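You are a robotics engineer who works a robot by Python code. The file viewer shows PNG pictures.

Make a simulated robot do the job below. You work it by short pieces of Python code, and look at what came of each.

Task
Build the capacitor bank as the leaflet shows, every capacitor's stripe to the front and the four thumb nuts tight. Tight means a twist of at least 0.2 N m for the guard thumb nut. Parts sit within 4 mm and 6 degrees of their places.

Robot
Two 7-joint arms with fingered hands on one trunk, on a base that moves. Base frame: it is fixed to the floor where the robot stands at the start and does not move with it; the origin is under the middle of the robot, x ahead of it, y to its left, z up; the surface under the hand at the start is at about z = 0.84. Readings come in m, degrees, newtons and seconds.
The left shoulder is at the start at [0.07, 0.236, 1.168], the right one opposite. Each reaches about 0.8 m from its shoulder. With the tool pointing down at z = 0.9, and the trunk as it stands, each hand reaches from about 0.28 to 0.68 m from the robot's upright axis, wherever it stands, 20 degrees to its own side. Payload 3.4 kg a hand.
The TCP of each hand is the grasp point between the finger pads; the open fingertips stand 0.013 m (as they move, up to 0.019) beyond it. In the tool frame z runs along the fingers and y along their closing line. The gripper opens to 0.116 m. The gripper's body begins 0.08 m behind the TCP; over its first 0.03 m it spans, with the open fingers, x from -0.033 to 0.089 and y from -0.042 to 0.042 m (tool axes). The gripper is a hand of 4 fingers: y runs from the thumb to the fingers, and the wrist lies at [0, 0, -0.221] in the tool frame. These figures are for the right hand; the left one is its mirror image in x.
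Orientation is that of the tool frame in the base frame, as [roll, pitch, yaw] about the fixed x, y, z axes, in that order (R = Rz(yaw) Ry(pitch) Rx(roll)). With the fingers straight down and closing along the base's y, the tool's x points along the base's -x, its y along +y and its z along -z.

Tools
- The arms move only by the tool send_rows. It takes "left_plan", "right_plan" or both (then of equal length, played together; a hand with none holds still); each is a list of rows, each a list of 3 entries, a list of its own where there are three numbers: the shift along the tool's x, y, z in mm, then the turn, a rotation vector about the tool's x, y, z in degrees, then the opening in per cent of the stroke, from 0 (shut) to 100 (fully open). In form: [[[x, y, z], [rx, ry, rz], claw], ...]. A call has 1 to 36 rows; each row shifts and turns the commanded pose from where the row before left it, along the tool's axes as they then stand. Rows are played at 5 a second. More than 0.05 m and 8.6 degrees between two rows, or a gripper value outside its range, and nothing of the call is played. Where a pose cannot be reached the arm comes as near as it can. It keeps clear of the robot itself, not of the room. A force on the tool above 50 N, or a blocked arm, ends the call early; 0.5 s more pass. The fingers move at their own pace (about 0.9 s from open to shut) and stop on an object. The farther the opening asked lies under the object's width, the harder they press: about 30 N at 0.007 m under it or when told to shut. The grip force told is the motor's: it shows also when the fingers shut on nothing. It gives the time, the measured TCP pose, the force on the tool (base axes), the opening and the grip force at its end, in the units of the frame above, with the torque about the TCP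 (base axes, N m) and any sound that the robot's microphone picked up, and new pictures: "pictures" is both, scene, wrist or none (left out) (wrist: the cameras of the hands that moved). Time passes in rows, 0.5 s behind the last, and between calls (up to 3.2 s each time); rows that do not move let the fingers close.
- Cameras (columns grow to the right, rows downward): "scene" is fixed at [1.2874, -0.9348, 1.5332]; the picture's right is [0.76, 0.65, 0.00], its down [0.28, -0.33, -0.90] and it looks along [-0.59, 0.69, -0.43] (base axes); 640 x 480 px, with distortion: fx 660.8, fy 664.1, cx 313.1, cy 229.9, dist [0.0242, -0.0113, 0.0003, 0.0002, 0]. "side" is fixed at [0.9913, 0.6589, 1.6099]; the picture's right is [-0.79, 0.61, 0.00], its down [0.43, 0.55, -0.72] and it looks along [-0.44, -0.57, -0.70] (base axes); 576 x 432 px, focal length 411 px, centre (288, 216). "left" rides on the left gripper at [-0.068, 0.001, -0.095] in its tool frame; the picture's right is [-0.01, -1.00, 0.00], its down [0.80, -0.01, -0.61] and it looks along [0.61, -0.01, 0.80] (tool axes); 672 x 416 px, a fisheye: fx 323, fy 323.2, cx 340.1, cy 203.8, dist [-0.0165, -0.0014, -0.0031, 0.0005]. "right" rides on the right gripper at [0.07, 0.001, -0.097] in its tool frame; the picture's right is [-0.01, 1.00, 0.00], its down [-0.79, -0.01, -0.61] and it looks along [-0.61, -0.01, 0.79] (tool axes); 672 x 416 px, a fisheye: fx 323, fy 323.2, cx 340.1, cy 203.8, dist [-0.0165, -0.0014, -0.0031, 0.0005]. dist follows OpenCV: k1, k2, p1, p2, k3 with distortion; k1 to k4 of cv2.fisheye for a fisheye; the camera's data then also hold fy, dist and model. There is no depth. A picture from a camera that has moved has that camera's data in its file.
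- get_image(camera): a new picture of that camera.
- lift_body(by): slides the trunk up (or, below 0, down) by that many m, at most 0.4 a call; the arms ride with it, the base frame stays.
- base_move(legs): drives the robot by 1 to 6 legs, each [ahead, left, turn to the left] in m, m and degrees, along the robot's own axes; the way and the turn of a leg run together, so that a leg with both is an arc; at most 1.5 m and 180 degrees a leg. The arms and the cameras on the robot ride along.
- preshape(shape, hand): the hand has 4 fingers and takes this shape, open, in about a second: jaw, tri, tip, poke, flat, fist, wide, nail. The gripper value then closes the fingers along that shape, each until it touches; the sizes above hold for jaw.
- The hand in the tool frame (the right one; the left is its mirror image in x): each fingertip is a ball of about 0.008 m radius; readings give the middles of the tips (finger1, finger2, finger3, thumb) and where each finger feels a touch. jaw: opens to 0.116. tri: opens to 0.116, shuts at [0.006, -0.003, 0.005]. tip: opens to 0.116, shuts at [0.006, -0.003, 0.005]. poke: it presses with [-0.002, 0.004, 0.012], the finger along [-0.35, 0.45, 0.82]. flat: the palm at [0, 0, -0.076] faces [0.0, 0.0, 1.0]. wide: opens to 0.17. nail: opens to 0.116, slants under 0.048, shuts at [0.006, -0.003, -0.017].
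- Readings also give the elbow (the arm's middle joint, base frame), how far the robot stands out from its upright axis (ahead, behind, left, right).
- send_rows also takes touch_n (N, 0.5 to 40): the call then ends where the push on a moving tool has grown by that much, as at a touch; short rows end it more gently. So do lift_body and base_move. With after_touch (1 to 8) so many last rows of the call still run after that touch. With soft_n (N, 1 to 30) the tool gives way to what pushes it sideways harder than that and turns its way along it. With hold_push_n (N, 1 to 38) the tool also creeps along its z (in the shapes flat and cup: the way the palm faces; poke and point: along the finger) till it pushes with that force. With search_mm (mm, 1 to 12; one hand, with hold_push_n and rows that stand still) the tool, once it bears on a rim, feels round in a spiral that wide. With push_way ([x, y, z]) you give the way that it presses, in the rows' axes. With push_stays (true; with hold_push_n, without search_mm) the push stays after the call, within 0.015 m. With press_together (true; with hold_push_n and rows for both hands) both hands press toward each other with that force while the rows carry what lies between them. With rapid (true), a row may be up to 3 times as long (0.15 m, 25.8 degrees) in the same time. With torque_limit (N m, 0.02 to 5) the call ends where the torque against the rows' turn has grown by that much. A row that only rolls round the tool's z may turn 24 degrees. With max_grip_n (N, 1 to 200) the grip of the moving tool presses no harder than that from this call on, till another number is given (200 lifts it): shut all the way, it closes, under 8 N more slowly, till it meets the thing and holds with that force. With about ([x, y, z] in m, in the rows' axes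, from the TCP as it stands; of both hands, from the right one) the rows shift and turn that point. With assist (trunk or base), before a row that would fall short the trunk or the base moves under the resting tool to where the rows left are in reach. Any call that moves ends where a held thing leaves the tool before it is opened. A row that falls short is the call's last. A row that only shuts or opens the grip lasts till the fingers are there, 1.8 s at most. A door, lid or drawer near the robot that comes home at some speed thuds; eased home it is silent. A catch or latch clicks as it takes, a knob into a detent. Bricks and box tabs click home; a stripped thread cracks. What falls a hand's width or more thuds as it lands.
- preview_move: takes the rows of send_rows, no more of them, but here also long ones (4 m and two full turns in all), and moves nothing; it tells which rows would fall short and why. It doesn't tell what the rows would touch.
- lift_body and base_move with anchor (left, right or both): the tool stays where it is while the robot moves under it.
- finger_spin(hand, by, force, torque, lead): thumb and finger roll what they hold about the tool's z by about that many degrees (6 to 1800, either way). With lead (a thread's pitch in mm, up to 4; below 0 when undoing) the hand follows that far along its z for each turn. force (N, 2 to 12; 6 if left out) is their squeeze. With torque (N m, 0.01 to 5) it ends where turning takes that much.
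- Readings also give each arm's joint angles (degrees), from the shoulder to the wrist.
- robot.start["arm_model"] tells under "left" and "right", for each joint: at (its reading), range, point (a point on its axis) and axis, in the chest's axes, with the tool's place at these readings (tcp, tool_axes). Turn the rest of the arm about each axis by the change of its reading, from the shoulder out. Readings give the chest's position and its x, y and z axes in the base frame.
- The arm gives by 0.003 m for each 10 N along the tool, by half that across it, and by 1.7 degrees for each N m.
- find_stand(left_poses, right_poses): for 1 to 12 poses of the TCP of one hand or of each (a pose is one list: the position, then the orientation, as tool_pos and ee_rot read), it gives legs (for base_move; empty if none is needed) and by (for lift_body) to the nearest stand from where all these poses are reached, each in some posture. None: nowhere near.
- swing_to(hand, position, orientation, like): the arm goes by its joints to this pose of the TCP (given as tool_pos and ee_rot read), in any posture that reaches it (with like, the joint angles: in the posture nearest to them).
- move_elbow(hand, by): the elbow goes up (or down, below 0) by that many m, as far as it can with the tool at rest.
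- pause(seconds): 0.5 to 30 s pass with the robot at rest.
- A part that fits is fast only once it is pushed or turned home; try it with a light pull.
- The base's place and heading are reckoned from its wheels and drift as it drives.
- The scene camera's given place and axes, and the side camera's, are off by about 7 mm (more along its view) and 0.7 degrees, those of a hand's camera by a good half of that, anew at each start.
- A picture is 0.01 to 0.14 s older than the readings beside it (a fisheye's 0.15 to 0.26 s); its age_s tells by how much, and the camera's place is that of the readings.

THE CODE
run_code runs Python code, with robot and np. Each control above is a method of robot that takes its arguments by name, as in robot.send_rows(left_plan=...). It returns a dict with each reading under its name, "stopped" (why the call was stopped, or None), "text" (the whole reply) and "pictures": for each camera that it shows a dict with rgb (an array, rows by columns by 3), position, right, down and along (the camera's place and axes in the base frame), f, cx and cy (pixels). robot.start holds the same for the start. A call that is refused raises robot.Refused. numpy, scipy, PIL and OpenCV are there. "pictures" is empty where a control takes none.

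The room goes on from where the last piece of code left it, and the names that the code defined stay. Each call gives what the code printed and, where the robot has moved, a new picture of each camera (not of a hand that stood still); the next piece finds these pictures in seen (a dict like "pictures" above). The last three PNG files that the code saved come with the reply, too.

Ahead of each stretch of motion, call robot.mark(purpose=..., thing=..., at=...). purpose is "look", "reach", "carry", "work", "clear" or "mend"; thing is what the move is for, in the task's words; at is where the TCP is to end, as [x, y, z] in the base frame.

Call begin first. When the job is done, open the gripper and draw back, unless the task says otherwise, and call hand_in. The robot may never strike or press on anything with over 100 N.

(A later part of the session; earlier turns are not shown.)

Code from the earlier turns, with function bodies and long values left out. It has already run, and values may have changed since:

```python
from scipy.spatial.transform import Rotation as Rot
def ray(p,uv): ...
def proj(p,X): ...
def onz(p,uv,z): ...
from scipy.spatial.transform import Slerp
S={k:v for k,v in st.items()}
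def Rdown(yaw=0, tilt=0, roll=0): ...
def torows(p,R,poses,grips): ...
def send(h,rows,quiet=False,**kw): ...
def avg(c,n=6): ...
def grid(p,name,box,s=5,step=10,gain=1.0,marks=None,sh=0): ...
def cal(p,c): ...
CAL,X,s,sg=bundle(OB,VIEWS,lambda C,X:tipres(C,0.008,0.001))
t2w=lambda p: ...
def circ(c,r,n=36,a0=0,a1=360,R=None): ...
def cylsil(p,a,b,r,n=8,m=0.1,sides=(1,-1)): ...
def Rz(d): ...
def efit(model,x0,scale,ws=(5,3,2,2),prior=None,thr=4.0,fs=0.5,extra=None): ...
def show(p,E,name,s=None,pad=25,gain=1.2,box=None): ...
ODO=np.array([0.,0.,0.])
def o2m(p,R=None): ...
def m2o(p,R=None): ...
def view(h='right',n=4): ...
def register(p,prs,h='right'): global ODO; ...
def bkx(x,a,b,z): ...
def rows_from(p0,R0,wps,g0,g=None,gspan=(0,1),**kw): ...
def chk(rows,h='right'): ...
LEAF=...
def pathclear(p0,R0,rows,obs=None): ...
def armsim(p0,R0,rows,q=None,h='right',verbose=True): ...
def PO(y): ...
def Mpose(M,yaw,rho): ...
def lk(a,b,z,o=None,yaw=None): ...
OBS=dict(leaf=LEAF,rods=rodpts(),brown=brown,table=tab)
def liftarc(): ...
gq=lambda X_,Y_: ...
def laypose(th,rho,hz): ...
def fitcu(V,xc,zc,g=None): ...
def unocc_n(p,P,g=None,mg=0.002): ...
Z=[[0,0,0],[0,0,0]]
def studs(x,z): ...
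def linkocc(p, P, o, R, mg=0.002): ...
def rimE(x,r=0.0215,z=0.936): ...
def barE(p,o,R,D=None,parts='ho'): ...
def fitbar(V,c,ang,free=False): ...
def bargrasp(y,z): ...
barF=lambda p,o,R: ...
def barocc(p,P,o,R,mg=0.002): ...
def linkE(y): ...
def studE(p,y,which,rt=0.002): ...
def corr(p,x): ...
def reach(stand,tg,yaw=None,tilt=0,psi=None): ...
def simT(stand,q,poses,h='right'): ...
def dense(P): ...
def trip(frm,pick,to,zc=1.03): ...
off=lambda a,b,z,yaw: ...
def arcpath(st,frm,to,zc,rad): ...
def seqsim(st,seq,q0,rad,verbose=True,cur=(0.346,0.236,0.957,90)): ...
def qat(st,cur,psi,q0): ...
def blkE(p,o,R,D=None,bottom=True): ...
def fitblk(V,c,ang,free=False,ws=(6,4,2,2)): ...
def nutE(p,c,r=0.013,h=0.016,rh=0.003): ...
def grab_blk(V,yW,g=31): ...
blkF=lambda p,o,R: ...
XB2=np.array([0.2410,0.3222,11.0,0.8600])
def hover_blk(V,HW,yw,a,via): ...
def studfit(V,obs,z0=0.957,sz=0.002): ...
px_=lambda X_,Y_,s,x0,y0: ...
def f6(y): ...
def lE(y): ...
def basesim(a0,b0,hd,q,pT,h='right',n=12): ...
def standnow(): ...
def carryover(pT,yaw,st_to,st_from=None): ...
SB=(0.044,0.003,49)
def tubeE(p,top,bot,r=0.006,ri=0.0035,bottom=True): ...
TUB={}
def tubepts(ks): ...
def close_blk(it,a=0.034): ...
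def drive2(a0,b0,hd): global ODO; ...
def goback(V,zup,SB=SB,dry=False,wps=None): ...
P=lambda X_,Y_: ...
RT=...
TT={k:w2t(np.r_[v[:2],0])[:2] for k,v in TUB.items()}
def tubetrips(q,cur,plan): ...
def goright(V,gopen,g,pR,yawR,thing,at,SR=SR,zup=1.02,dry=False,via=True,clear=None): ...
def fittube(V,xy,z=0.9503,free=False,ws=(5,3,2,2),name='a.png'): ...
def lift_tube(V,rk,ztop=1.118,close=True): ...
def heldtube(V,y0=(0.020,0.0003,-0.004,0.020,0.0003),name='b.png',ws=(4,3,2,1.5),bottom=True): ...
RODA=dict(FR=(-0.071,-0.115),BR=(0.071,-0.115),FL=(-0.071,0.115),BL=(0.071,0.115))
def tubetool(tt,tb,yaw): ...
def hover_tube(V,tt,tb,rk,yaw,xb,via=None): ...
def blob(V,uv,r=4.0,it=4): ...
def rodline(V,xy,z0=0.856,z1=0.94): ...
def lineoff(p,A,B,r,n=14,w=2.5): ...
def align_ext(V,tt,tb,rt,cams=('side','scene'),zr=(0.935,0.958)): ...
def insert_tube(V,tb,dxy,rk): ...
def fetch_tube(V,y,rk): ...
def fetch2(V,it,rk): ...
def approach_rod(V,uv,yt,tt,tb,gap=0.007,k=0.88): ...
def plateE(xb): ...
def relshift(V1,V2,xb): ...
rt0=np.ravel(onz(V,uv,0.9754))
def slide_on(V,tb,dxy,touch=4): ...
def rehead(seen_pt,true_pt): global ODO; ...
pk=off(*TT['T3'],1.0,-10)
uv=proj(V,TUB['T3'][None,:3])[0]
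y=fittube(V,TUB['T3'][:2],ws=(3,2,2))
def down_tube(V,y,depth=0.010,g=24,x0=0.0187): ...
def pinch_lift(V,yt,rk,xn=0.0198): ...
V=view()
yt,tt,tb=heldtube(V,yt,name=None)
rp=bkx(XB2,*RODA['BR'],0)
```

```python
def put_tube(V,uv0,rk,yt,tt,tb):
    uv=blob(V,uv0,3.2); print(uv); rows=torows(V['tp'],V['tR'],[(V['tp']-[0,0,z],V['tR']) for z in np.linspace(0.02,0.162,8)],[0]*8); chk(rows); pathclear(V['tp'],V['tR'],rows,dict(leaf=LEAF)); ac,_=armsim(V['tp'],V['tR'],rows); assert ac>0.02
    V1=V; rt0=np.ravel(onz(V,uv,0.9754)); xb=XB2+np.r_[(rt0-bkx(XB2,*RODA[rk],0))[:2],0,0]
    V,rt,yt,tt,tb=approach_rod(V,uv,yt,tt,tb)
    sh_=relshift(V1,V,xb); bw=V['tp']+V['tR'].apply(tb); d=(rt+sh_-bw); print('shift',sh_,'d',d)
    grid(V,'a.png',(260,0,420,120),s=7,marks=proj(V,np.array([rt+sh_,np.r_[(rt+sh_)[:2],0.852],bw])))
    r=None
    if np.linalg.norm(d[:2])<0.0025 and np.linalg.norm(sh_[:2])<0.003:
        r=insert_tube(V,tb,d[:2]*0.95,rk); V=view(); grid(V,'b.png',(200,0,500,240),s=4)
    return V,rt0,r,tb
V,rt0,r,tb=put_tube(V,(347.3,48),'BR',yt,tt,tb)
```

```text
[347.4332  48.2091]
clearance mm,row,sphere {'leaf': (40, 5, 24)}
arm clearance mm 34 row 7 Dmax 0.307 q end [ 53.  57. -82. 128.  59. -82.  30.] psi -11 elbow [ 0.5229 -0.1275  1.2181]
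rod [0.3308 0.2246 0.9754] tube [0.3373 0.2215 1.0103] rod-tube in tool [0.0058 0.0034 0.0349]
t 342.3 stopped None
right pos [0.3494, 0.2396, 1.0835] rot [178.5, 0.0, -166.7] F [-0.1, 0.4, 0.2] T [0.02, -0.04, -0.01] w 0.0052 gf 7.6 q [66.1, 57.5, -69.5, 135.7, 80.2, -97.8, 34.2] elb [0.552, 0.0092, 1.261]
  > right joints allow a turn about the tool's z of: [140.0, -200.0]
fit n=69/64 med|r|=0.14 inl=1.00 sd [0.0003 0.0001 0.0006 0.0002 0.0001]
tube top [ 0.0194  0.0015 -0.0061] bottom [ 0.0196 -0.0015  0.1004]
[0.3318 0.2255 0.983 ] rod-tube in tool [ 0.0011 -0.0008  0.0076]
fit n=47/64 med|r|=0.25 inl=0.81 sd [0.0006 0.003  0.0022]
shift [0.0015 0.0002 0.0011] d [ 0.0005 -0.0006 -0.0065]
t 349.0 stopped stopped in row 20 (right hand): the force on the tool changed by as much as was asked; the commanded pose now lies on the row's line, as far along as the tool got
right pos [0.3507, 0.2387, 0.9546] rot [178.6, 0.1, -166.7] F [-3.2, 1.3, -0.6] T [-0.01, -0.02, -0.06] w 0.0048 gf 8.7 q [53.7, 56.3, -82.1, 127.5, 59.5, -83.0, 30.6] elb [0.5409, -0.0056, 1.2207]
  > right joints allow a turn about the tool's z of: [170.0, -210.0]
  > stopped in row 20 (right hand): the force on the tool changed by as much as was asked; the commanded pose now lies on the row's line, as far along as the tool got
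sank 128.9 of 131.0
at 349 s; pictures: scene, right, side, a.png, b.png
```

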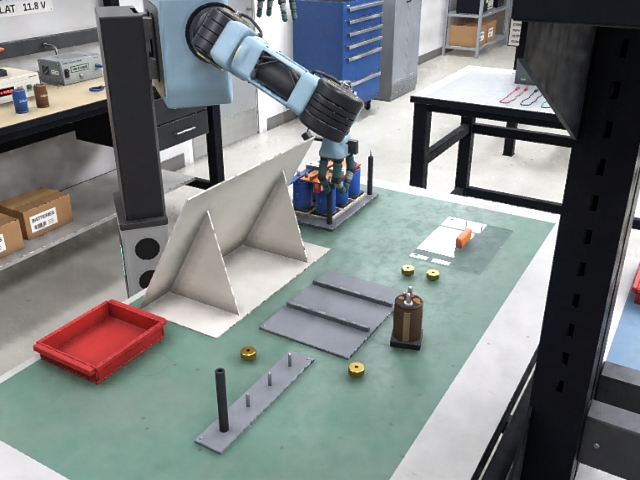

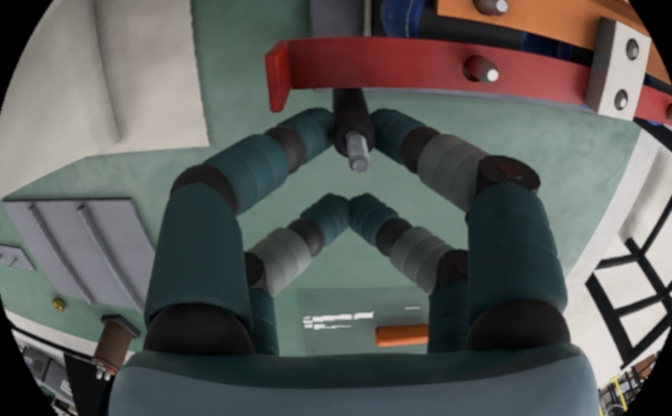

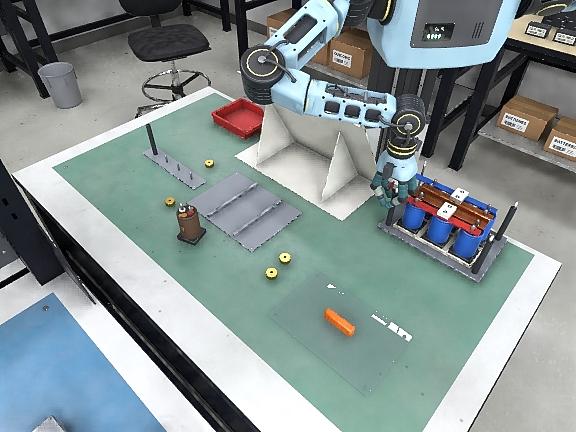

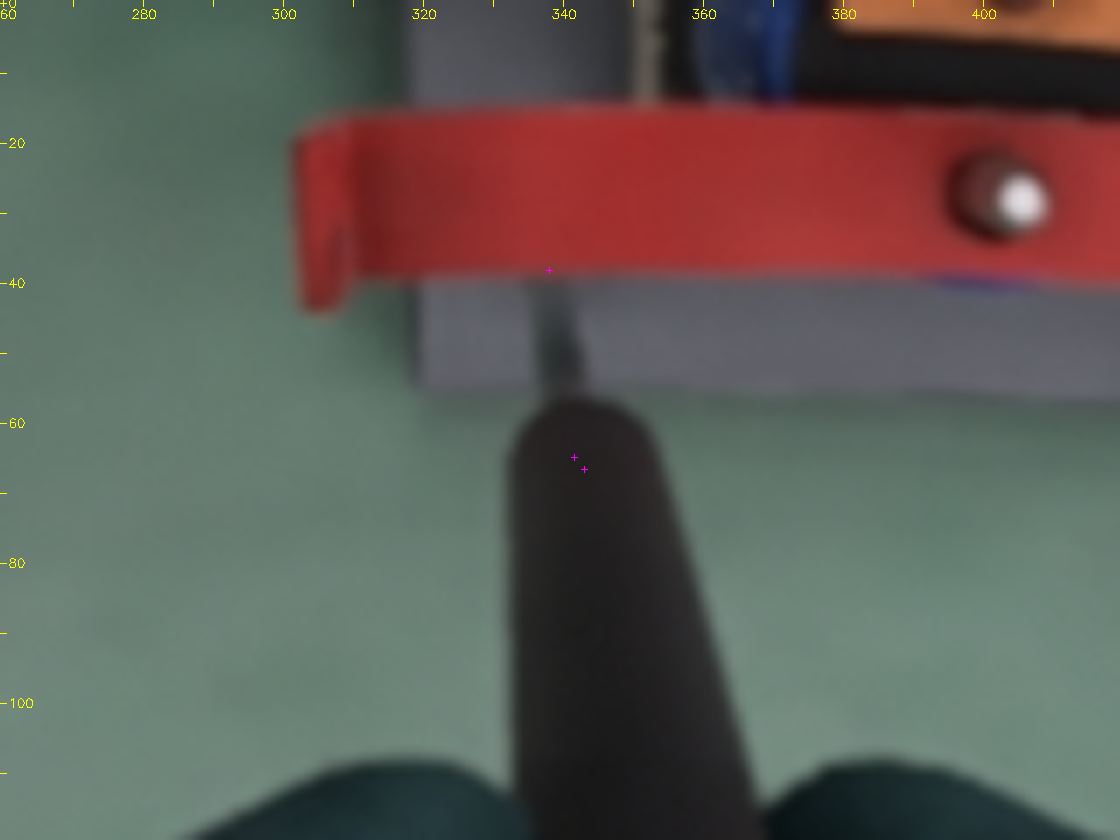

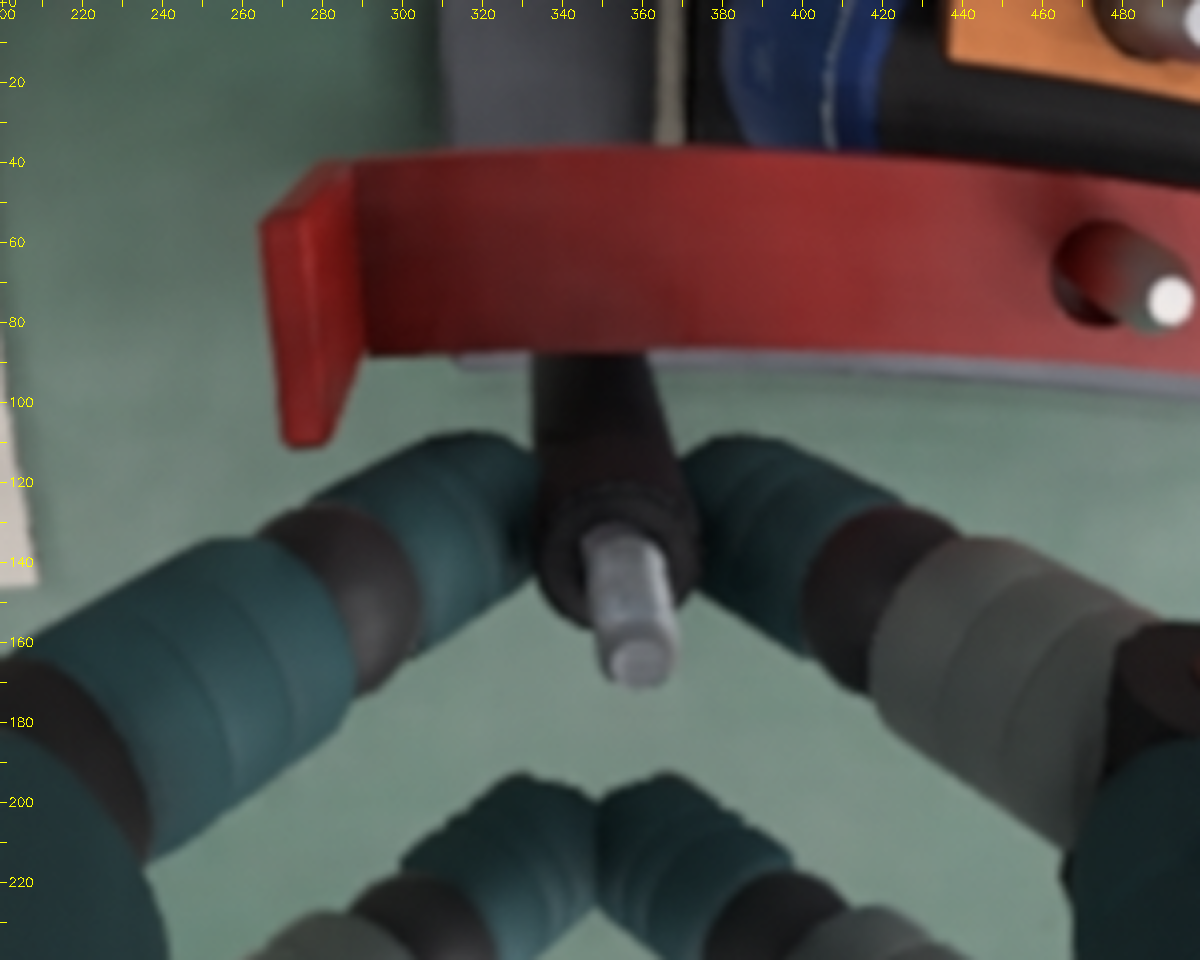

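```python
print(rt0-bkx(XB2,*RODA['BR'],0))
q=np.array(S['right_joint angles']); cur=off(*RT['BR'],0.955,0)
for SB in [(0.044,0.003,49),(0.02,-0.04,45),(0.0,-0.03,42),(0.044,0.003,49)]:
    print(SB); qe=tubetrips(q,cur,[('T4',40,(0.09,-0.18,-5),'FR',180)])
```

```text
[-0.0018  0.0017  0.1154]
(0.044, 0.003, 49)
T4 FR [0.632 0.195 1.   ] 94 [  71.   52.  -78.   80.   79.  -85. -107.] [  81.   53.  -74.   83.   84.  -99. -106.] [  81.   20.  -79.  138.   90. -101. -104.] [  68.   23. -104.  130.   60.  -87. -110.]
     e0.0 mg13 cl46 D0.478 | e0.0 mg16 cl192 D0.492 | e0.1 mg6 cl123 D0.447 | e0.1 mg6 cl38 D0.295 |
(0.02, -0.04, 45)
T4 FR [0.62  0.111 1.   ] 90 [  71.   52.  -79.   80.   79.  -84. -107.] [  82.   53.  -74.   83.   84.  -98. -106.] [  82.   17.  -80.  126.   88. -101. -117.] [  68.   18. -100.  119.   64.  -86. -121.]
     e0.0 mg20 cl46 D0.478 | e0.0 mg17 cl193 D0.492 | e0.1 mg14 cl113 D0.467 | e0.1 mg18 cl41 D0.343 |
(0.0, -0.03, 42)
T4 FR [0.607 0.089 1.   ] 87 [  71.   52.  -79.   80.   79.  -84. -107.] [  82.   53.  -75.   83.   84.  -98. -106.] [  82.   19.  -80.  126.   88. -101. -122.] [  68.   20.  -99.  119.   64.  -86. -126.]
     e0.2 mg21 cl46 D0.478 | e0.0 mg17 cl193 D0.492 | e0.2 mg14 cl108 D0.481 | e0.1 mg18 cl41 D0.343 |
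(0.044, 0.003, 49)
T4 FR [0.632 0.195 1.   ] 94 [  71.   52.  -78.   80.   79.  -85. -107.] [  81.   53.  -74.   83.   84.  -99. -106.] [  81.   20.  -79.  138.   90. -101. -104.] [  68.   23. -104.  130.   60.  -87. -110.]
     e0.0 mg13 cl46 D0.478 | e0.0 mg16 cl192 D0.492 | e0.1 mg6 cl123 D0.447 | e0.1 mg6 cl38 D0.295 |
at 349 s; pictures: none, as the robot has not moved
```

```python
def restsim(SBn,zc=1.318):
    global SB
    q=np.array(S['right_joint angles']); cur=off(*RT['BR'],0.955,0); st0=standnow(); sr=(0.09,-0.18,-5); yp=40; f='e%.1f mg%.0f cl%.0f D%.3f'
    pk=off(*TT['T4'],1.0,yp); pT,yT=carryover(pk[:3],yp,sr,st0)
    q,r1=simT(st0,q,dense([cur,(cur[0],cur[1],1.02,cur[3]),(*pT,yT)]))
    q,r2=simT(sr+(zc,),q,dense([pk,off(*TT['T4'],0.945,yp),off(*TT['T4'],1.115,yp)]))
    st=SBn+(zc,); pT,yT=carryover(pk[:3],yp,sr,SBn); to=off(*RT['FR'],0.955,180)
    q,r3=simT(st,q,dense([(*pT[:2],1.115,yT),(0.44,0.25,1.115,(yT+180)/2),(*to[:2],1.115,180),to])); print('  FR',f%r3,q.round())
    q,r=simT(st,q,dense([to,(*to[:2],1.02,180),(0.45,0.25,1.02,130),(0.685,0.228,0.95,90),(0.685,0.228,0.86,90)])); print('  Gp',f%r,q.round())
    q,r=simT(st,q,dense([(0.685,0.228,0.86,90),(0.685,0.228,1.02,90),(0.30,0.269,1.02,90),(0.30,0.269,0.977,90)])); print('  Gt',f%r,q.round()); cur=(0.30,0.269,0.977,90)
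    for nk,p,yp,rk,yr in[('N1',(0.627,0.028),20,'FL',100),('N2',(0.681,0.035),20,'BL',90)]:
        pk=off(*p,0.854,yp); to=off(*RT[rk],0.975,yr)
        q,r=simT(st,q,dense([cur,(*cur[:2],1.02,cur[3]),(0.5,0.2,1.02,(cur[3]+yp)/2),(*pk[:2],0.95,yp),pk])); print('  ',nk,f%r,q.round())
        q,r=simT(st,q,dense([pk,(*pk[:2],0.95,yp),(0.5,0.2,1.02,(yr+yp)/2),(*to[:2],1.02,yr),to])); print('  ',rk,f%r,q.round()); cur=to
    for nk,p,yp,sr,rk,yr in[('N3',(0.502,-0.387),10,(0.05,-0.12,5),'BR',70),('N4',(0.686,-0.337),10,(0.13,-0.06,5),'FR',100)]:
        pk=off(*p,0.854,yp); to=off(*RT[rk],0.975,yr); pT,yT=carryover((*pk[:2],1.0),yp,sr,SBn)
        q,r=simT(st,q,dense([cur,(*cur[:2],1.02,cur[3]),(0.47,0.23,1.02,(cur[3]+yT)/2),(*pT,yT)])); q,r2=simT(sr+(zc,),q,dense([(*pk[:2],1.0,yp),pk,(*pk[:2],1.0,yp)])); print('  ',nk,f%r,f%r2,q.round(),pT.round(3))
        q,r=simT(st,q,dense([(*pT,yT),(0.47,0.23,1.02,(yr+yT)/2),(*to[:2],1.02,yr),to])); print('  ',rk,f%r,q.round()); cur=to
for s_ in[(0.095,0.0,52),(0.08,0.0,50),(0.09,-0.02,55)]: print(s_); restsim(s_)
```

```text
(0.095, 0.0, 52)
  FR e0.1 mg8 cl53 D0.434 [  69.   13. -108.  128.   60.  -86.  -98.]
  Gp e0.1 mg10 cl72 D0.536 [  63.   39.  -88.   56.   81.  -66. -109.]
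  Gt e0.1 mg24 cl97 D0.515 [ 71.  19. -94. 110.  69. -87. -36.]
   N1 e0.1 mg24 cl108 D0.420 [ 55.  77. -94.  99.  74. -53. -31.]
   FL e0.1 mg10 cl86 D0.518 [ 72. -13. -92.  65.  73. -84. -59.]
   N2 e0.1 mg10 cl95 D0.513 [ 55.  72. -91.  85.  81. -55. -43.]
   BL e0.1 mg26 cl96 D0.510 [ 73.   4. -89.  68.  75. -84. -64.]
   N3 e0.2 mg26 cl106 D0.506 e0.0 mg34 cl45 D0.452 [ 71.  66. -84. 106.  79. -81. -55.] [0.609 0.164 1.   ]
   BR e0.1 mg10 cl63 D0.377 [ 66.  47. -93. 131.  65. -86. -22.]
   N4 e0.1 mg10 cl63 D0.497 e0.1 mg32 cl44 D0.544 [ 74.  49. -83.  74.  82. -83. -70.] [0.687 0.234 1.   ]
   FR e0.0 mg12 cl58 D0.457 [  67.   16. -100.  128.   62.  -91.  -24.]
(0.08, 0.0, 50)
  FR e0.1 mg8 cl46 D0.437 [  69.   15. -107.  128.   60.  -86. -102.]
  Gp e0.1 mg10 cl66 D0.553 [  63.   33.  -86.   46.   81.  -67. -115.]
  Gt e0.2 mg23 cl88 D0.533 [ 70.  19. -93. 108.  69. -87. -40.]
   N1 e0.1 mg23 cl99 D0.437 [ 54.  73. -91.  94.  76. -56. -35.]
   FL e0.1 mg9 cl78 D0.522 [ 72. -14. -92.  63.  73. -85. -62.]
   N2 e0.1 mg9 cl87 D0.518 [ 54.  68. -88.  79.  82. -58. -47.]
   BL e0.1 mg25 cl84 D0.520 [ 73.   2. -88.  64.  74. -84. -68.]
   N3 e0.0 mg26 cl93 D0.515 e0.0 mg33 cl45 D0.452 [ 70.  66. -83. 106.  79. -82. -55.] [0.599 0.146 1.   ]
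   BR e0.0 mg12 cl63 D0.382 [ 66.  46. -91. 128.  65. -86. -27.]
   N4 e0.1 mg12 cl63 D0.497 e0.1 mg32 cl42 D0.544 [ 73.  49. -82.  74.  81. -83. -70.] [0.68  0.213 1.   ]
   FR e0.1 mg13 cl51 D0.461 [ 66.  17. -99. 127.  62. -91. -28.]
(0.09, -0.02, 55)
  FR e0.1 mg10 cl50 D0.437 [  68.   15. -106.  127.   61.  -86. -100.]
  Gp e0.1 mg12 cl70 D0.541 [  62.   40.  -86.   53.   81.  -66. -110.]
  Gt e0.1 mg24 cl94 D0.521 [ 70.  21. -92. 108.  70. -87. -37.]
   N1 e0.1 mg24 cl106 D0.423 [ 53.  78. -93.  98.  75. -53. -30.]
   FL e0.1 mg11 cl82 D0.525 [ 72. -12. -91.  62.  73. -84. -61.]
   N2 e0.1 mg12 cl91 D0.521 [ 53.  73. -89.  84.  82. -55. -42.]
   BL e0.1 mg25 cl91 D0.518 [ 73.   6. -87.  65.  74. -84. -65.]
   N3 e0.0 mg26 cl100 D0.513 e0.0 mg33 cl45 D0.452 [ 69.  66. -82. 106.  79. -82. -55.] [0.595 0.171 1.   ]
   BR e0.0 mg11 cl63 D0.381 [ 65.  48. -90. 129.  65. -86. -23.]
   N4 e0.1 mg11 cl63 D0.497 e0.1 mg32 cl42 D0.544 [ 73.  49. -81.  74.  81. -83. -70.] [0.669 0.244 1.   ]
   FR e0.1 mg14 cl55 D0.460 [ 66.  18. -98. 126.  63. -91. -26.]
at 349 s; pictures: none, as the robot has not moved
```

```python
SB=(0.09,-0.005,52)
OBS['tubes']=tubepts(['T4'])
pk=off(*TT['T4'],1.0,40)
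r=goright(V,21,24,pk[:3],40,'black tube',t2w([*pk[:2],0.945]),SR=(0.09,-0.18,-5),clear='black tube',via=False)
V=view(); uv=proj(V,TUB['T4'][None,:3])[0]; print(uv); grid(V,'b.png',(200,0,560,240),s=3,marks=proj(V,np.array([TUB['T4'][:3],X['N4']])))
```

```text
clearance mm,row,sphere {'leaf': (45, 1, 15), 'rods': (12, 0, 12), 'brown': (336, 14, 28), 'table': (108, 0, 0), 'tubes': (663, 11, 28)}
arm clearance mm 43 row 0 Dmax 0.472 q end [  70.   53.  -78.   82.   79.  -84. -106.] psi -5 elbow [ 0.5374 -0.09    1.2578]
15 [0.6274 0.1991 1.    ] 94.51200544070817
drive: leaflet clearance 104 tcp path [[0.623, 0.191, 1.0], [0.682, -0.008, 1.0], [0.688, -0.216, 1.0], [0.641, -0.419, 1.0]] [ 0.581 -0.544  1.   ] column a max 0.094
t 354.5 stopped None
right pos [0.5706, 0.3345, 0.9994] rot [-179.9, -0.2, -72.8] F [0.2, -0.3, 0.7] T [0.0, -0.01, 0.01] w 0.0278 gf 0.1 q [68.1, 52.7, -76.7, 82.2, 77.5, -84.1, -106.1] elb [0.5457, 0.0298, 1.2611]
  > right joints allow a turn about the tool's z of: [280.0, -60.0]
t 357.5 stopped None
leg [-0.0246 -0.194 ] -54.528363949893134 now [ 0.0928 -0.1795  0.    ] -5.987994559291829 [0.589, 0.263, 0.581, 0.502] [0.137, -0.1498, 1.3224]
right pos [0.6965, -0.4008, 0.9997] rot [-180.0, -0.2, -128.2] F [-0.3, -0.1, 0.5] T [-0.02, 0.03, -0.02] w 0.0278 gf 0.0 q [68.1, 52.6, -76.7, 82.1, 77.5, -84.1, -106.0] elb [0.4324, -0.5532, 1.2597]
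ODO [-0.0067 -0.0025 -0.8388] (np.float64(0.09276712195046008), np.float64(-0.17950885624765797), np.float64(-5.1388445592918295), 1.3224)
[339.0468  92.2317]
at 358 s; pictures: scene, right, left, side, b.png
```

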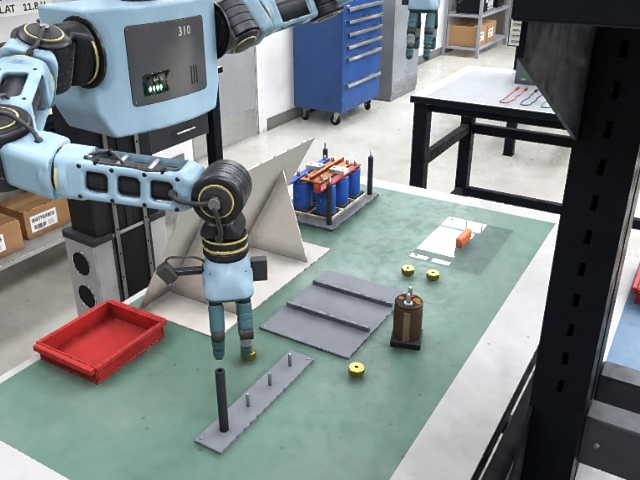

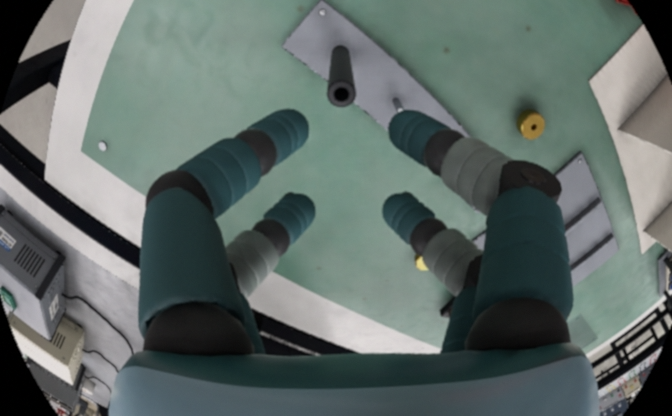

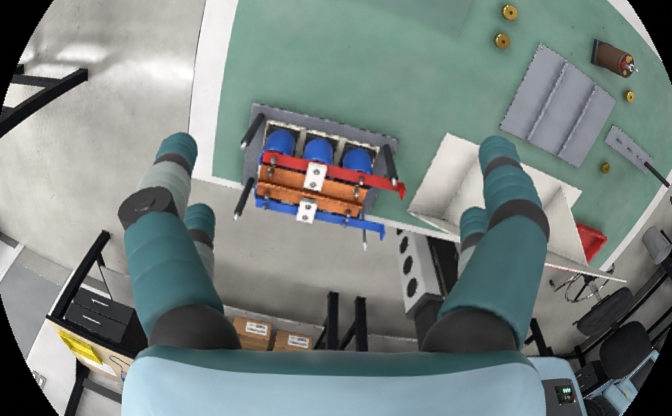

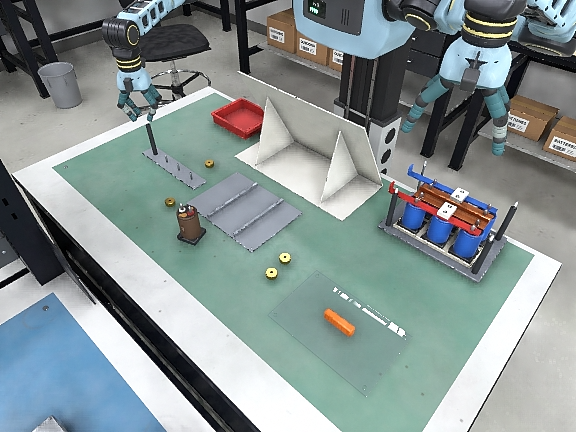

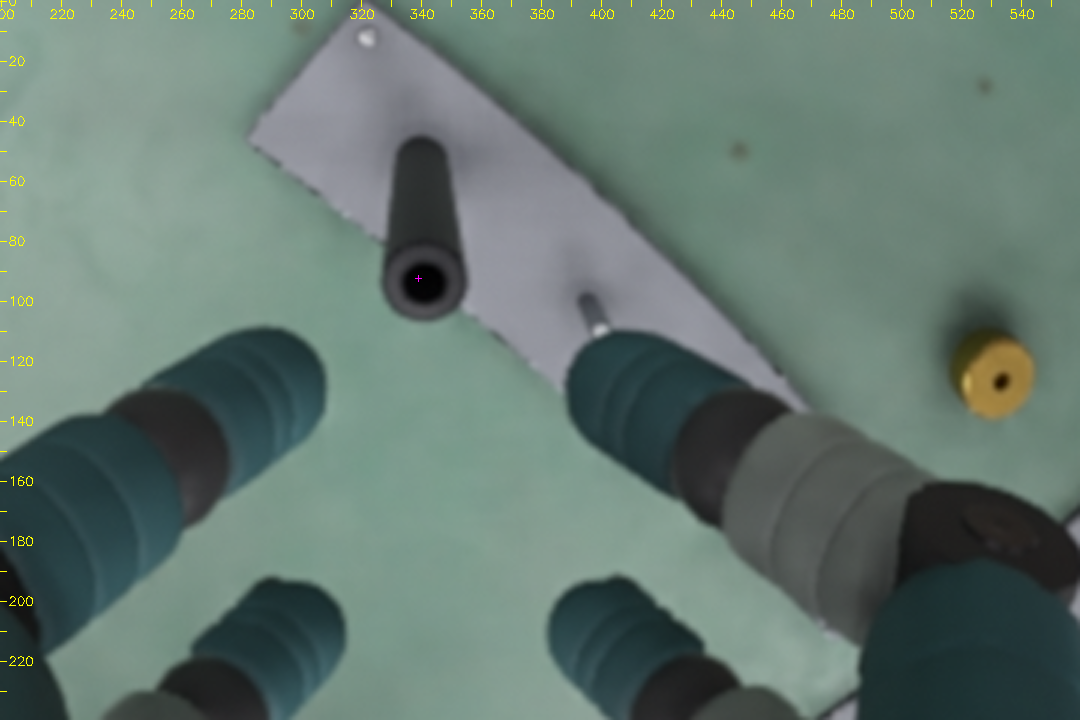

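```python
y=fittube(V,TUB['T4'][:2],ws=(4,3,2,2),name=None); assert abs(y[2]-0.9503)<0.0025
r=down_tube(V,y,x0=0.0194); assert not r['stopped']
V=view(); yt,tt,tb=heldtube(V,(0.0194,0.0,-0.005,0.0194,-0.0005),ws=(8,5,3,2,1.5)); assert abs(yt[0]-0.0198)<0.002 and abs(yt[1])<0.0025
V,yt,tt,tb=pinch_lift(V,yt,'FR')
```

```text
fit n=69/64 med|r|=0.33 inl=0.87 sd [0.0004 0.0005 0.0021 0.0001 0.0001]
tube [ 0.6736 -0.4306  0.952   0.0067  0.0035] in tool [ 0.0181 -0.003   0.0486]
move [ 0.003  -0.0011 -0.0535]
t 360.2 stopped None
right pos [0.699, -0.4022, 0.9483] rot [-180.0, 0.2, -128.2] F [0.4, -0.7, 0.8] T [-0.04, 0.01, 0.0] w 0.0278 gf 0.2 q [63.4, 49.6, -77.8, 76.6, 75.3, -77.7, -108.0] elb [0.4316, -0.5489, 1.2398]
  > right joints allow a turn about the tool's z of: [280.0, -60.0]
fit n=69/64 med|r|=0.20 inl=0.99 sd [0.0005 0.0001 0.001  0.0002 0.0001]
tube top [ 0.0213 -0.0003 -0.0028] bottom [ 0.0214 -0.001   0.1036]
b.png box (305, 27, 389, 176) s 6.040268456375839
t 361.9 stopped None
right pos [0.6995, -0.404, 0.9457] rot [-179.9, 0.2, -128.2] F [0.2, -0.3, -0.5] T [-0.02, 0.03, 0.02] w 0.0045 gf 8.1 q [63.3, 49.7, -77.7, 76.4, 75.3, -77.6, -108.2] elb [0.434, -0.5488, 1.2414]
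  > right joints allow a turn about the tool's z of: [280.0, -60.0]
[[0.0188, 0.0138, 0.0043], [-0.0191, 0.0059, 0.0038], [-0.0207, -0.0044, 0.0036], [0.0175, -0.0114, 0.0038]] [[0.018, 0.0087, 0.0036], None, None, [0.0193, -0.0053, 0.0051]]
fit n=69/64 med|r|=0.22 inl=0.99 sd [0.0005 0.0001 0.001  0.0002 0.0001]
tube top [ 0.0202  0.002  -0.005 ] bottom [ 0.0204 -0.      0.1015]
t 364.4 stopped None
right pos [0.6962, -0.4033, 1.1158] rot [-179.9, 0.3, -128.2] F [0.1, -0.7, 0.1] T [0.02, 0.01, 0.01] w 0.0052 gf 8.2 q [77.5, 54.4, -70.4, 85.7, 82.0, -98.3, -105.3] elb [0.4348, -0.562, 1.297]
  > right joints allow a turn about the tool's z of: [280.0, -60.0]
fit n=69/64 med|r|=0.12 inl=0.97 sd [0.0004 0.0001 0.0007 0.0002 0.0001]
tube top [ 0.0197  0.0023 -0.0047] bottom [ 0.0196 -0.0011  0.1017]
drive: leaflet clearance 142 tcp path [[0.585, -0.544, 1.115], [0.682, -0.352, 1.115], [0.723, -0.141, 1.115], [0.707, 0.074, 1.115]] [0.663 0.211 1.115] column a max 0.146
t 367.5 stopped None
leg [0.0697 0.1681] 57.155991356698834 now [ 0.0862 -0.003   0.    ] 52.76115544070818 [0.581, 0.263, 0.579, 0.513] [0.0927, 0.0199, 1.3257]
right pos [0.6058, 0.3635, 1.1155] rot [179.9, 0.2, -70.1] F [0.6, 0.4, -0.5] T [0.01, 0.0, 0.02] w 0.004 gf 7.8 q [77.5, 54.4, -70.5, 85.6, 82.0, -98.4, -105.3] elb [0.5982, 0.061, 1.2954]
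ODO [-0.0069 -0.0011 -1.7247] (np.float64(0.08623992164208029), np.float64(-0.002989492844845186), np.float64(51.87528544070818), 1.3257)
fit n=69/64 med|r|=0.10 inl=0.99 sd [0.0003 0.0001 0.0006 0.0002 0.0001]
tube top [ 0.0196  0.0018 -0.0045] bottom [ 0.0198 -0.0006  0.102 ]
at 368 s; pictures: scene, right, left, side, b.png
```

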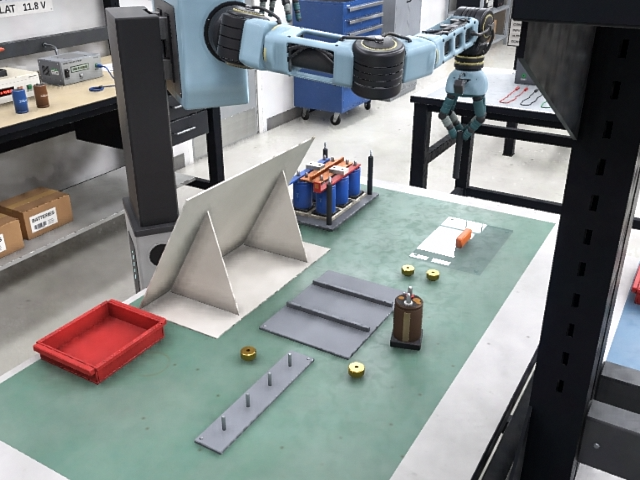

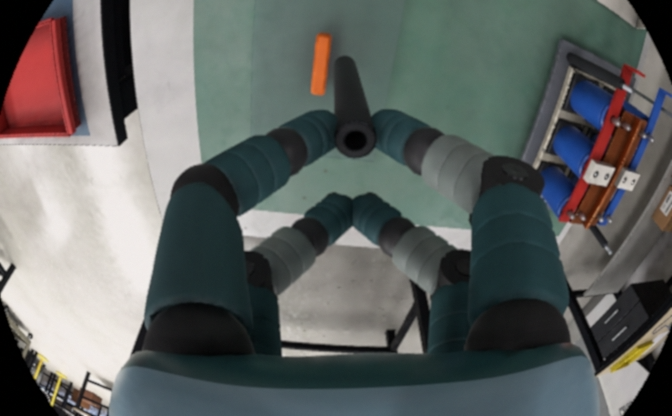

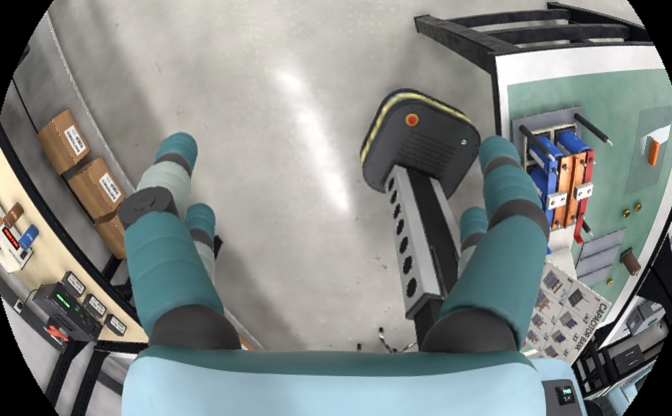

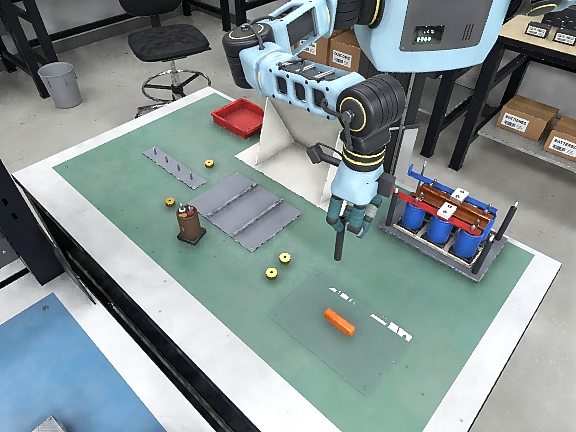

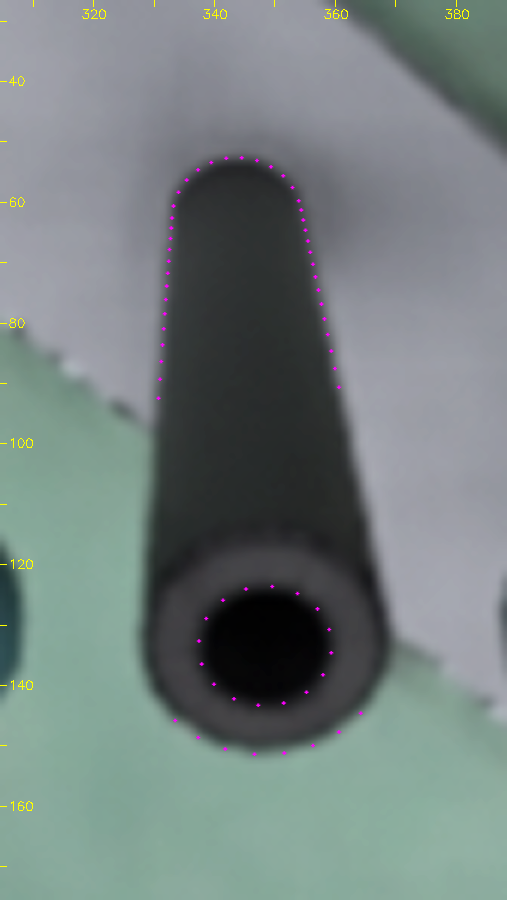

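```python
VG0=V
def tryFR(yaw):
    tR=tubetool(tt,tb,yaw+11.3); rp=bkx(XB2,*RODA['FR'],0); rp[2]=0.9754+0.036; tp=rp-tR.apply(tb+[0.004,0,0])
    rows=rows_from(V['tp'],V['tR'],[(t2w([0.44,0.25,1.118]),Rdown(11.3+(yaw+97)/2),0.1),(tp,tR)],0,w=8.2,v=0.04)
    rows2=torows(tp,tR,[(tp-[0,0,z],tR) for z in np.linspace(0.03,0.162,6)],[0]*6)
    print(yaw,len(rows),robot.preview_move(right_plan=rows+rows2)['text'][:600]); pathclear(V['tp'],V['tR'],rows+rows2,dict(leaf=LEAF)); armsim(V['tp'],V['tR'],rows+rows2)
    x,y,h=S['robot x, y, heading']; print('robot frame',Rz(-h).apply(m2o(tp)-[x,y,0]))
tryFR(180)
```

```text
180 14 every row is in reach
right fingertips at the last pose, as now bent (base frame): [[0.194, 0.193, 0.946], [0.155, 0.191, 0.946], [0.153, 0.201, 0.946], [0.187, 0.216, 0.944]]
clearance mm,row,sphere {'leaf': (93, 19, 21)}
arm clearance mm 47 row 19 Dmax 0.451 q end [  66.   13. -107.  126.   59.  -87. -101.] psi -16 elbow [0.4967 0.0791 1.2037]
robot frame [0.1978 0.0052 1.1134]
at 368 s; pictures: scene, side
```

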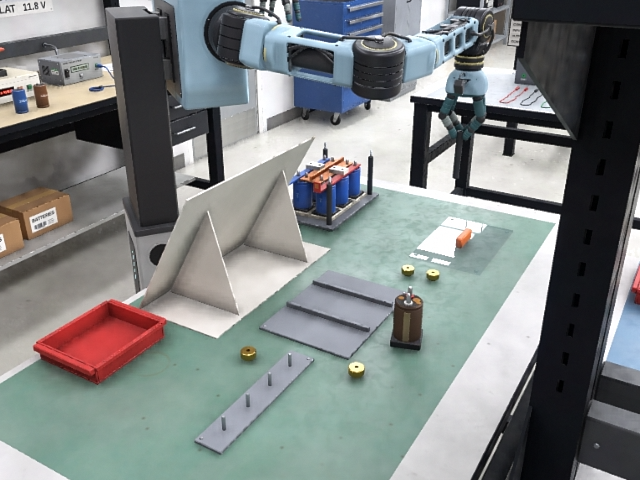

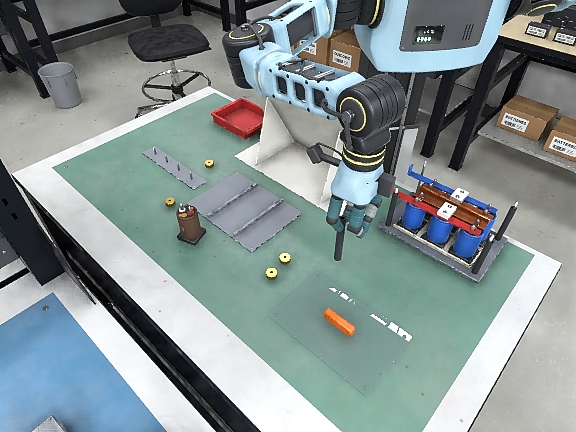

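```python
scn=cal(avg('scene',4),'scene'); sdn=cal(avg('side',4),'side'); x,y,h=S['robot x, y, heading']; pm=o2m([x,y,0]); Rb=Rz(h+ODO[2])
def inrob(p,uv,ax,val):
    o=Rb.inv().apply(p['position']-pm); d=Rb.inv().apply(ray(p,uv)[0]); return o+d*(val-o[ax])/d[ax]
for yy in(-0.15,-0.10,-0.05,0.05): print('scene front-bottom corner',inrob(scn,(247,103),1,yy).round(3),inrob(scn,(236,20),1,yy).round(3))
for xx in(0.08,0.10,0.12,0.14): print('side',inrob(sdn,(402,50),0,xx).round(3),inrob(sdn,(476,46),0,xx).round(3),inrob(sdn,(430,72),0,xx).round(3))
```

```text
scene front-bottom corner [ 0.096 -0.15   1.177] [ 0.082 -0.15   1.346]
scene front-bottom corner [ 0.111 -0.1    1.164] [ 0.096 -0.1    1.339]
scene front-bottom corner [ 0.126 -0.05   1.151] [ 0.11  -0.05   1.333]
scene front-bottom corner [0.155 0.05  1.125] [0.139 0.05  1.319]
side [ 0.08  -0.075  1.209] [0.08  0.116 1.206] [0.08  0.012 1.148]
side [ 0.1   -0.084  1.218] [0.1   0.102 1.214] [0.1   0.    1.159]
side [ 0.12  -0.094  1.227] [0.12  0.088 1.223] [ 0.12  -0.012  1.169]
side [ 0.14  -0.104  1.236] [0.14  0.073 1.232] [ 0.14  -0.024  1.179]
at 368 s; pictures: none, as the robot has not moved
```

```python
r=hover_tube(V,tt,tb,'FR',180,XB2,via=[(t2w([0.44,0.25,1.118]),Rdown(11.3+138),0.1)])
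V=view(); yt,tt,tb=heldtube(V,yt,name=None); rp=bkx(XB2,*RODA['FR'],0)
grid(V,'a.png',(260,0,420,120),s=7,marks=proj(V,np.array([np.r_[rp[:2],0.9754],np.r_[rp[:2],0.852]])))
```

```text
rows 14
clearance mm,row,sphere {'leaf': (117, 9, 21), 'rods': (125, 13, 12)}
arm clearance mm 125 row 13 Dmax 0.451 q end [  77.   10.  -81.  135.   87. -103.  -94.] psi -14 elbow [0.4971 0.1085 1.2665]
t 371.0 stopped None
right pos [0.1707, 0.1995, 1.1126] rot [178.6, 0.1, 13.2] F [-0.3, 0.2, 0.1] T [-0.04, 0.02, 0.01] w 0.0046 gf 7.2 q [82.6, 11.0, -85.2, 135.1, 88.5, -97.6, -94.1] elb [0.4748, 0.2199, 1.2947]
  > right joints allow a turn about the tool's z of: [80.0, -70.0]
fit n=69/64 med|r|=0.21 inl=0.78 sd [0.0003 0.0001 0.0007 0.0002 0.0001]
tube top [ 0.0195  0.0011 -0.0046] bottom [0.0191 0.0015 0.1019]
at 371 s; pictures: scene, right, side, a.png
```

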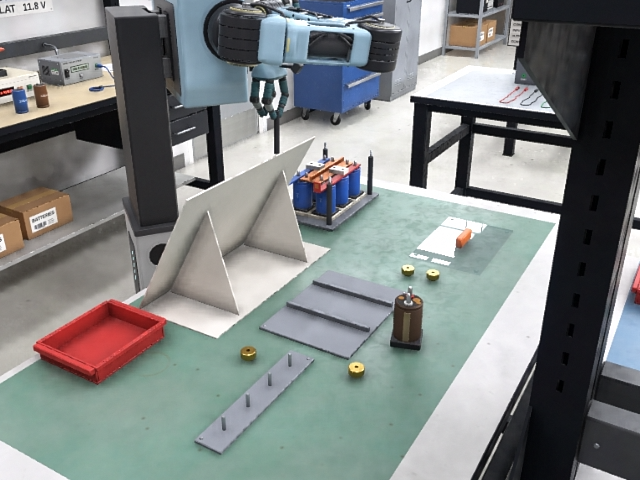

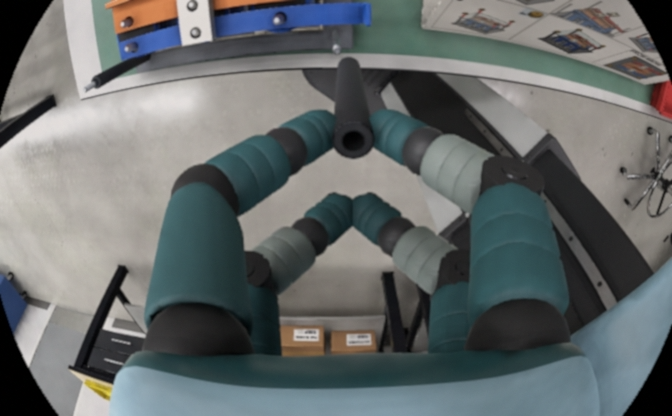

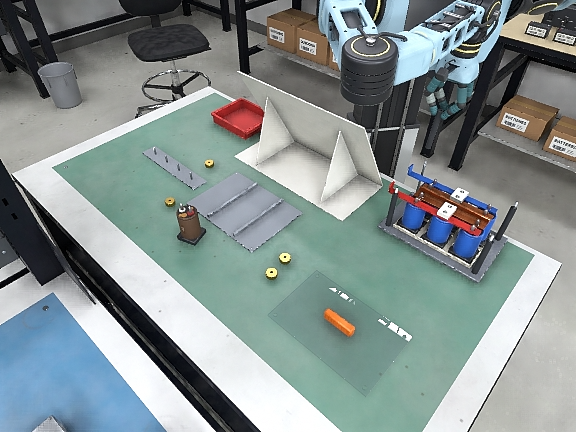

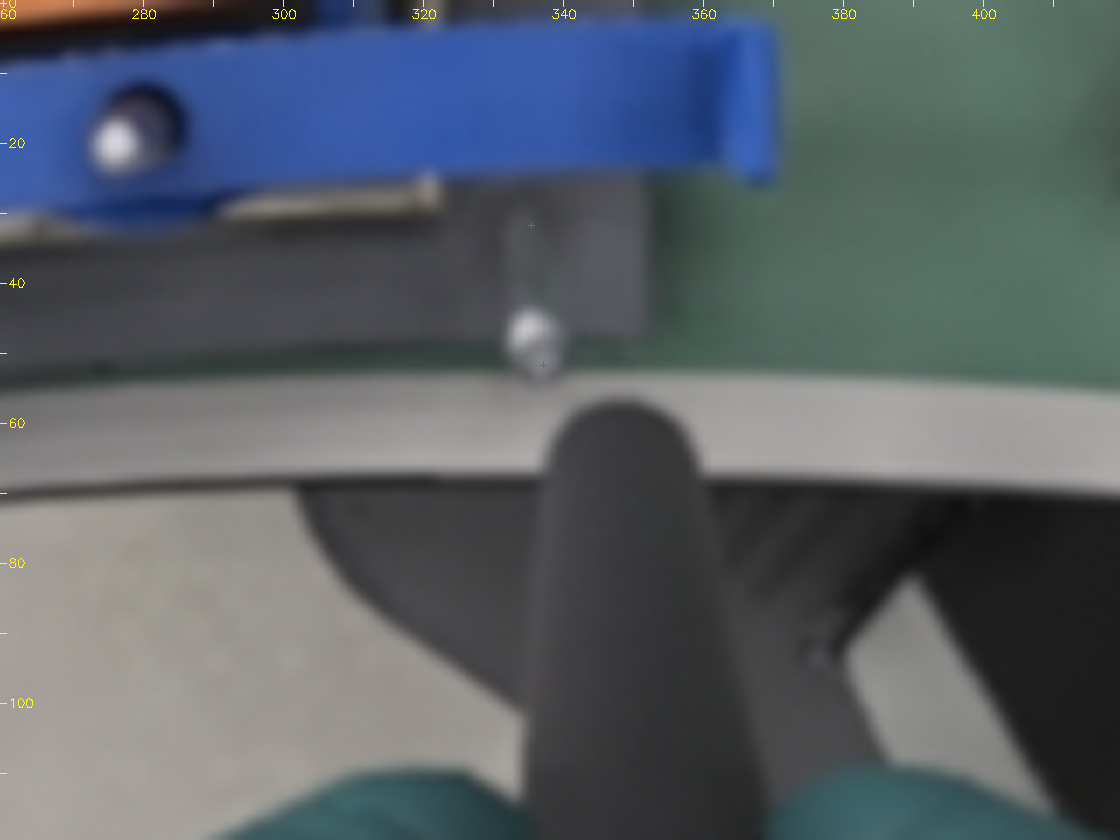

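```python
V=view(n=8); yt,tt,tb=heldtube(V,yt,name=None)
def tipE(V,xy):
    az=np.degrees(np.arctan2(*(V['position'][:2]-xy)[[1,0]]))
    return np.vstack([circ(np.r_[xy,0.9744],0.003,10,az+90,az+270),cylsil(V,np.r_[xy,0.958],np.r_[xy,0.974],0.003,4)])
xy=efit(lambda y:[(V,tipE(V,y))],np.ravel(onz(V,(336.4,50.4),0.9754))[:2],[1e-3]*2,(2,1.5,1),thr=2); uvt=proj(V,np.r_[xy,0.9754][None])[0]; print(xy,uvt)
show(V,tipE(V,xy),'a.png',box=(320,25,365,70),s=20)
```

```text
fit n=69/64 med|r|=0.19 inl=0.80 sd [0.0003 0.0001 0.0007 0.0002 0.0001]
tube top [ 0.0195  0.0011 -0.0046] bottom [0.0191 0.0015 0.1019]
fit n=15/18 med|r|=0.15 inl=0.73 sd [0.0002 0.0002]
[0.1932 0.1964] [336.3073  51.554 ]
a.png box (320, 25, 365, 70) s 20
at 371 s; pictures: a.png
```

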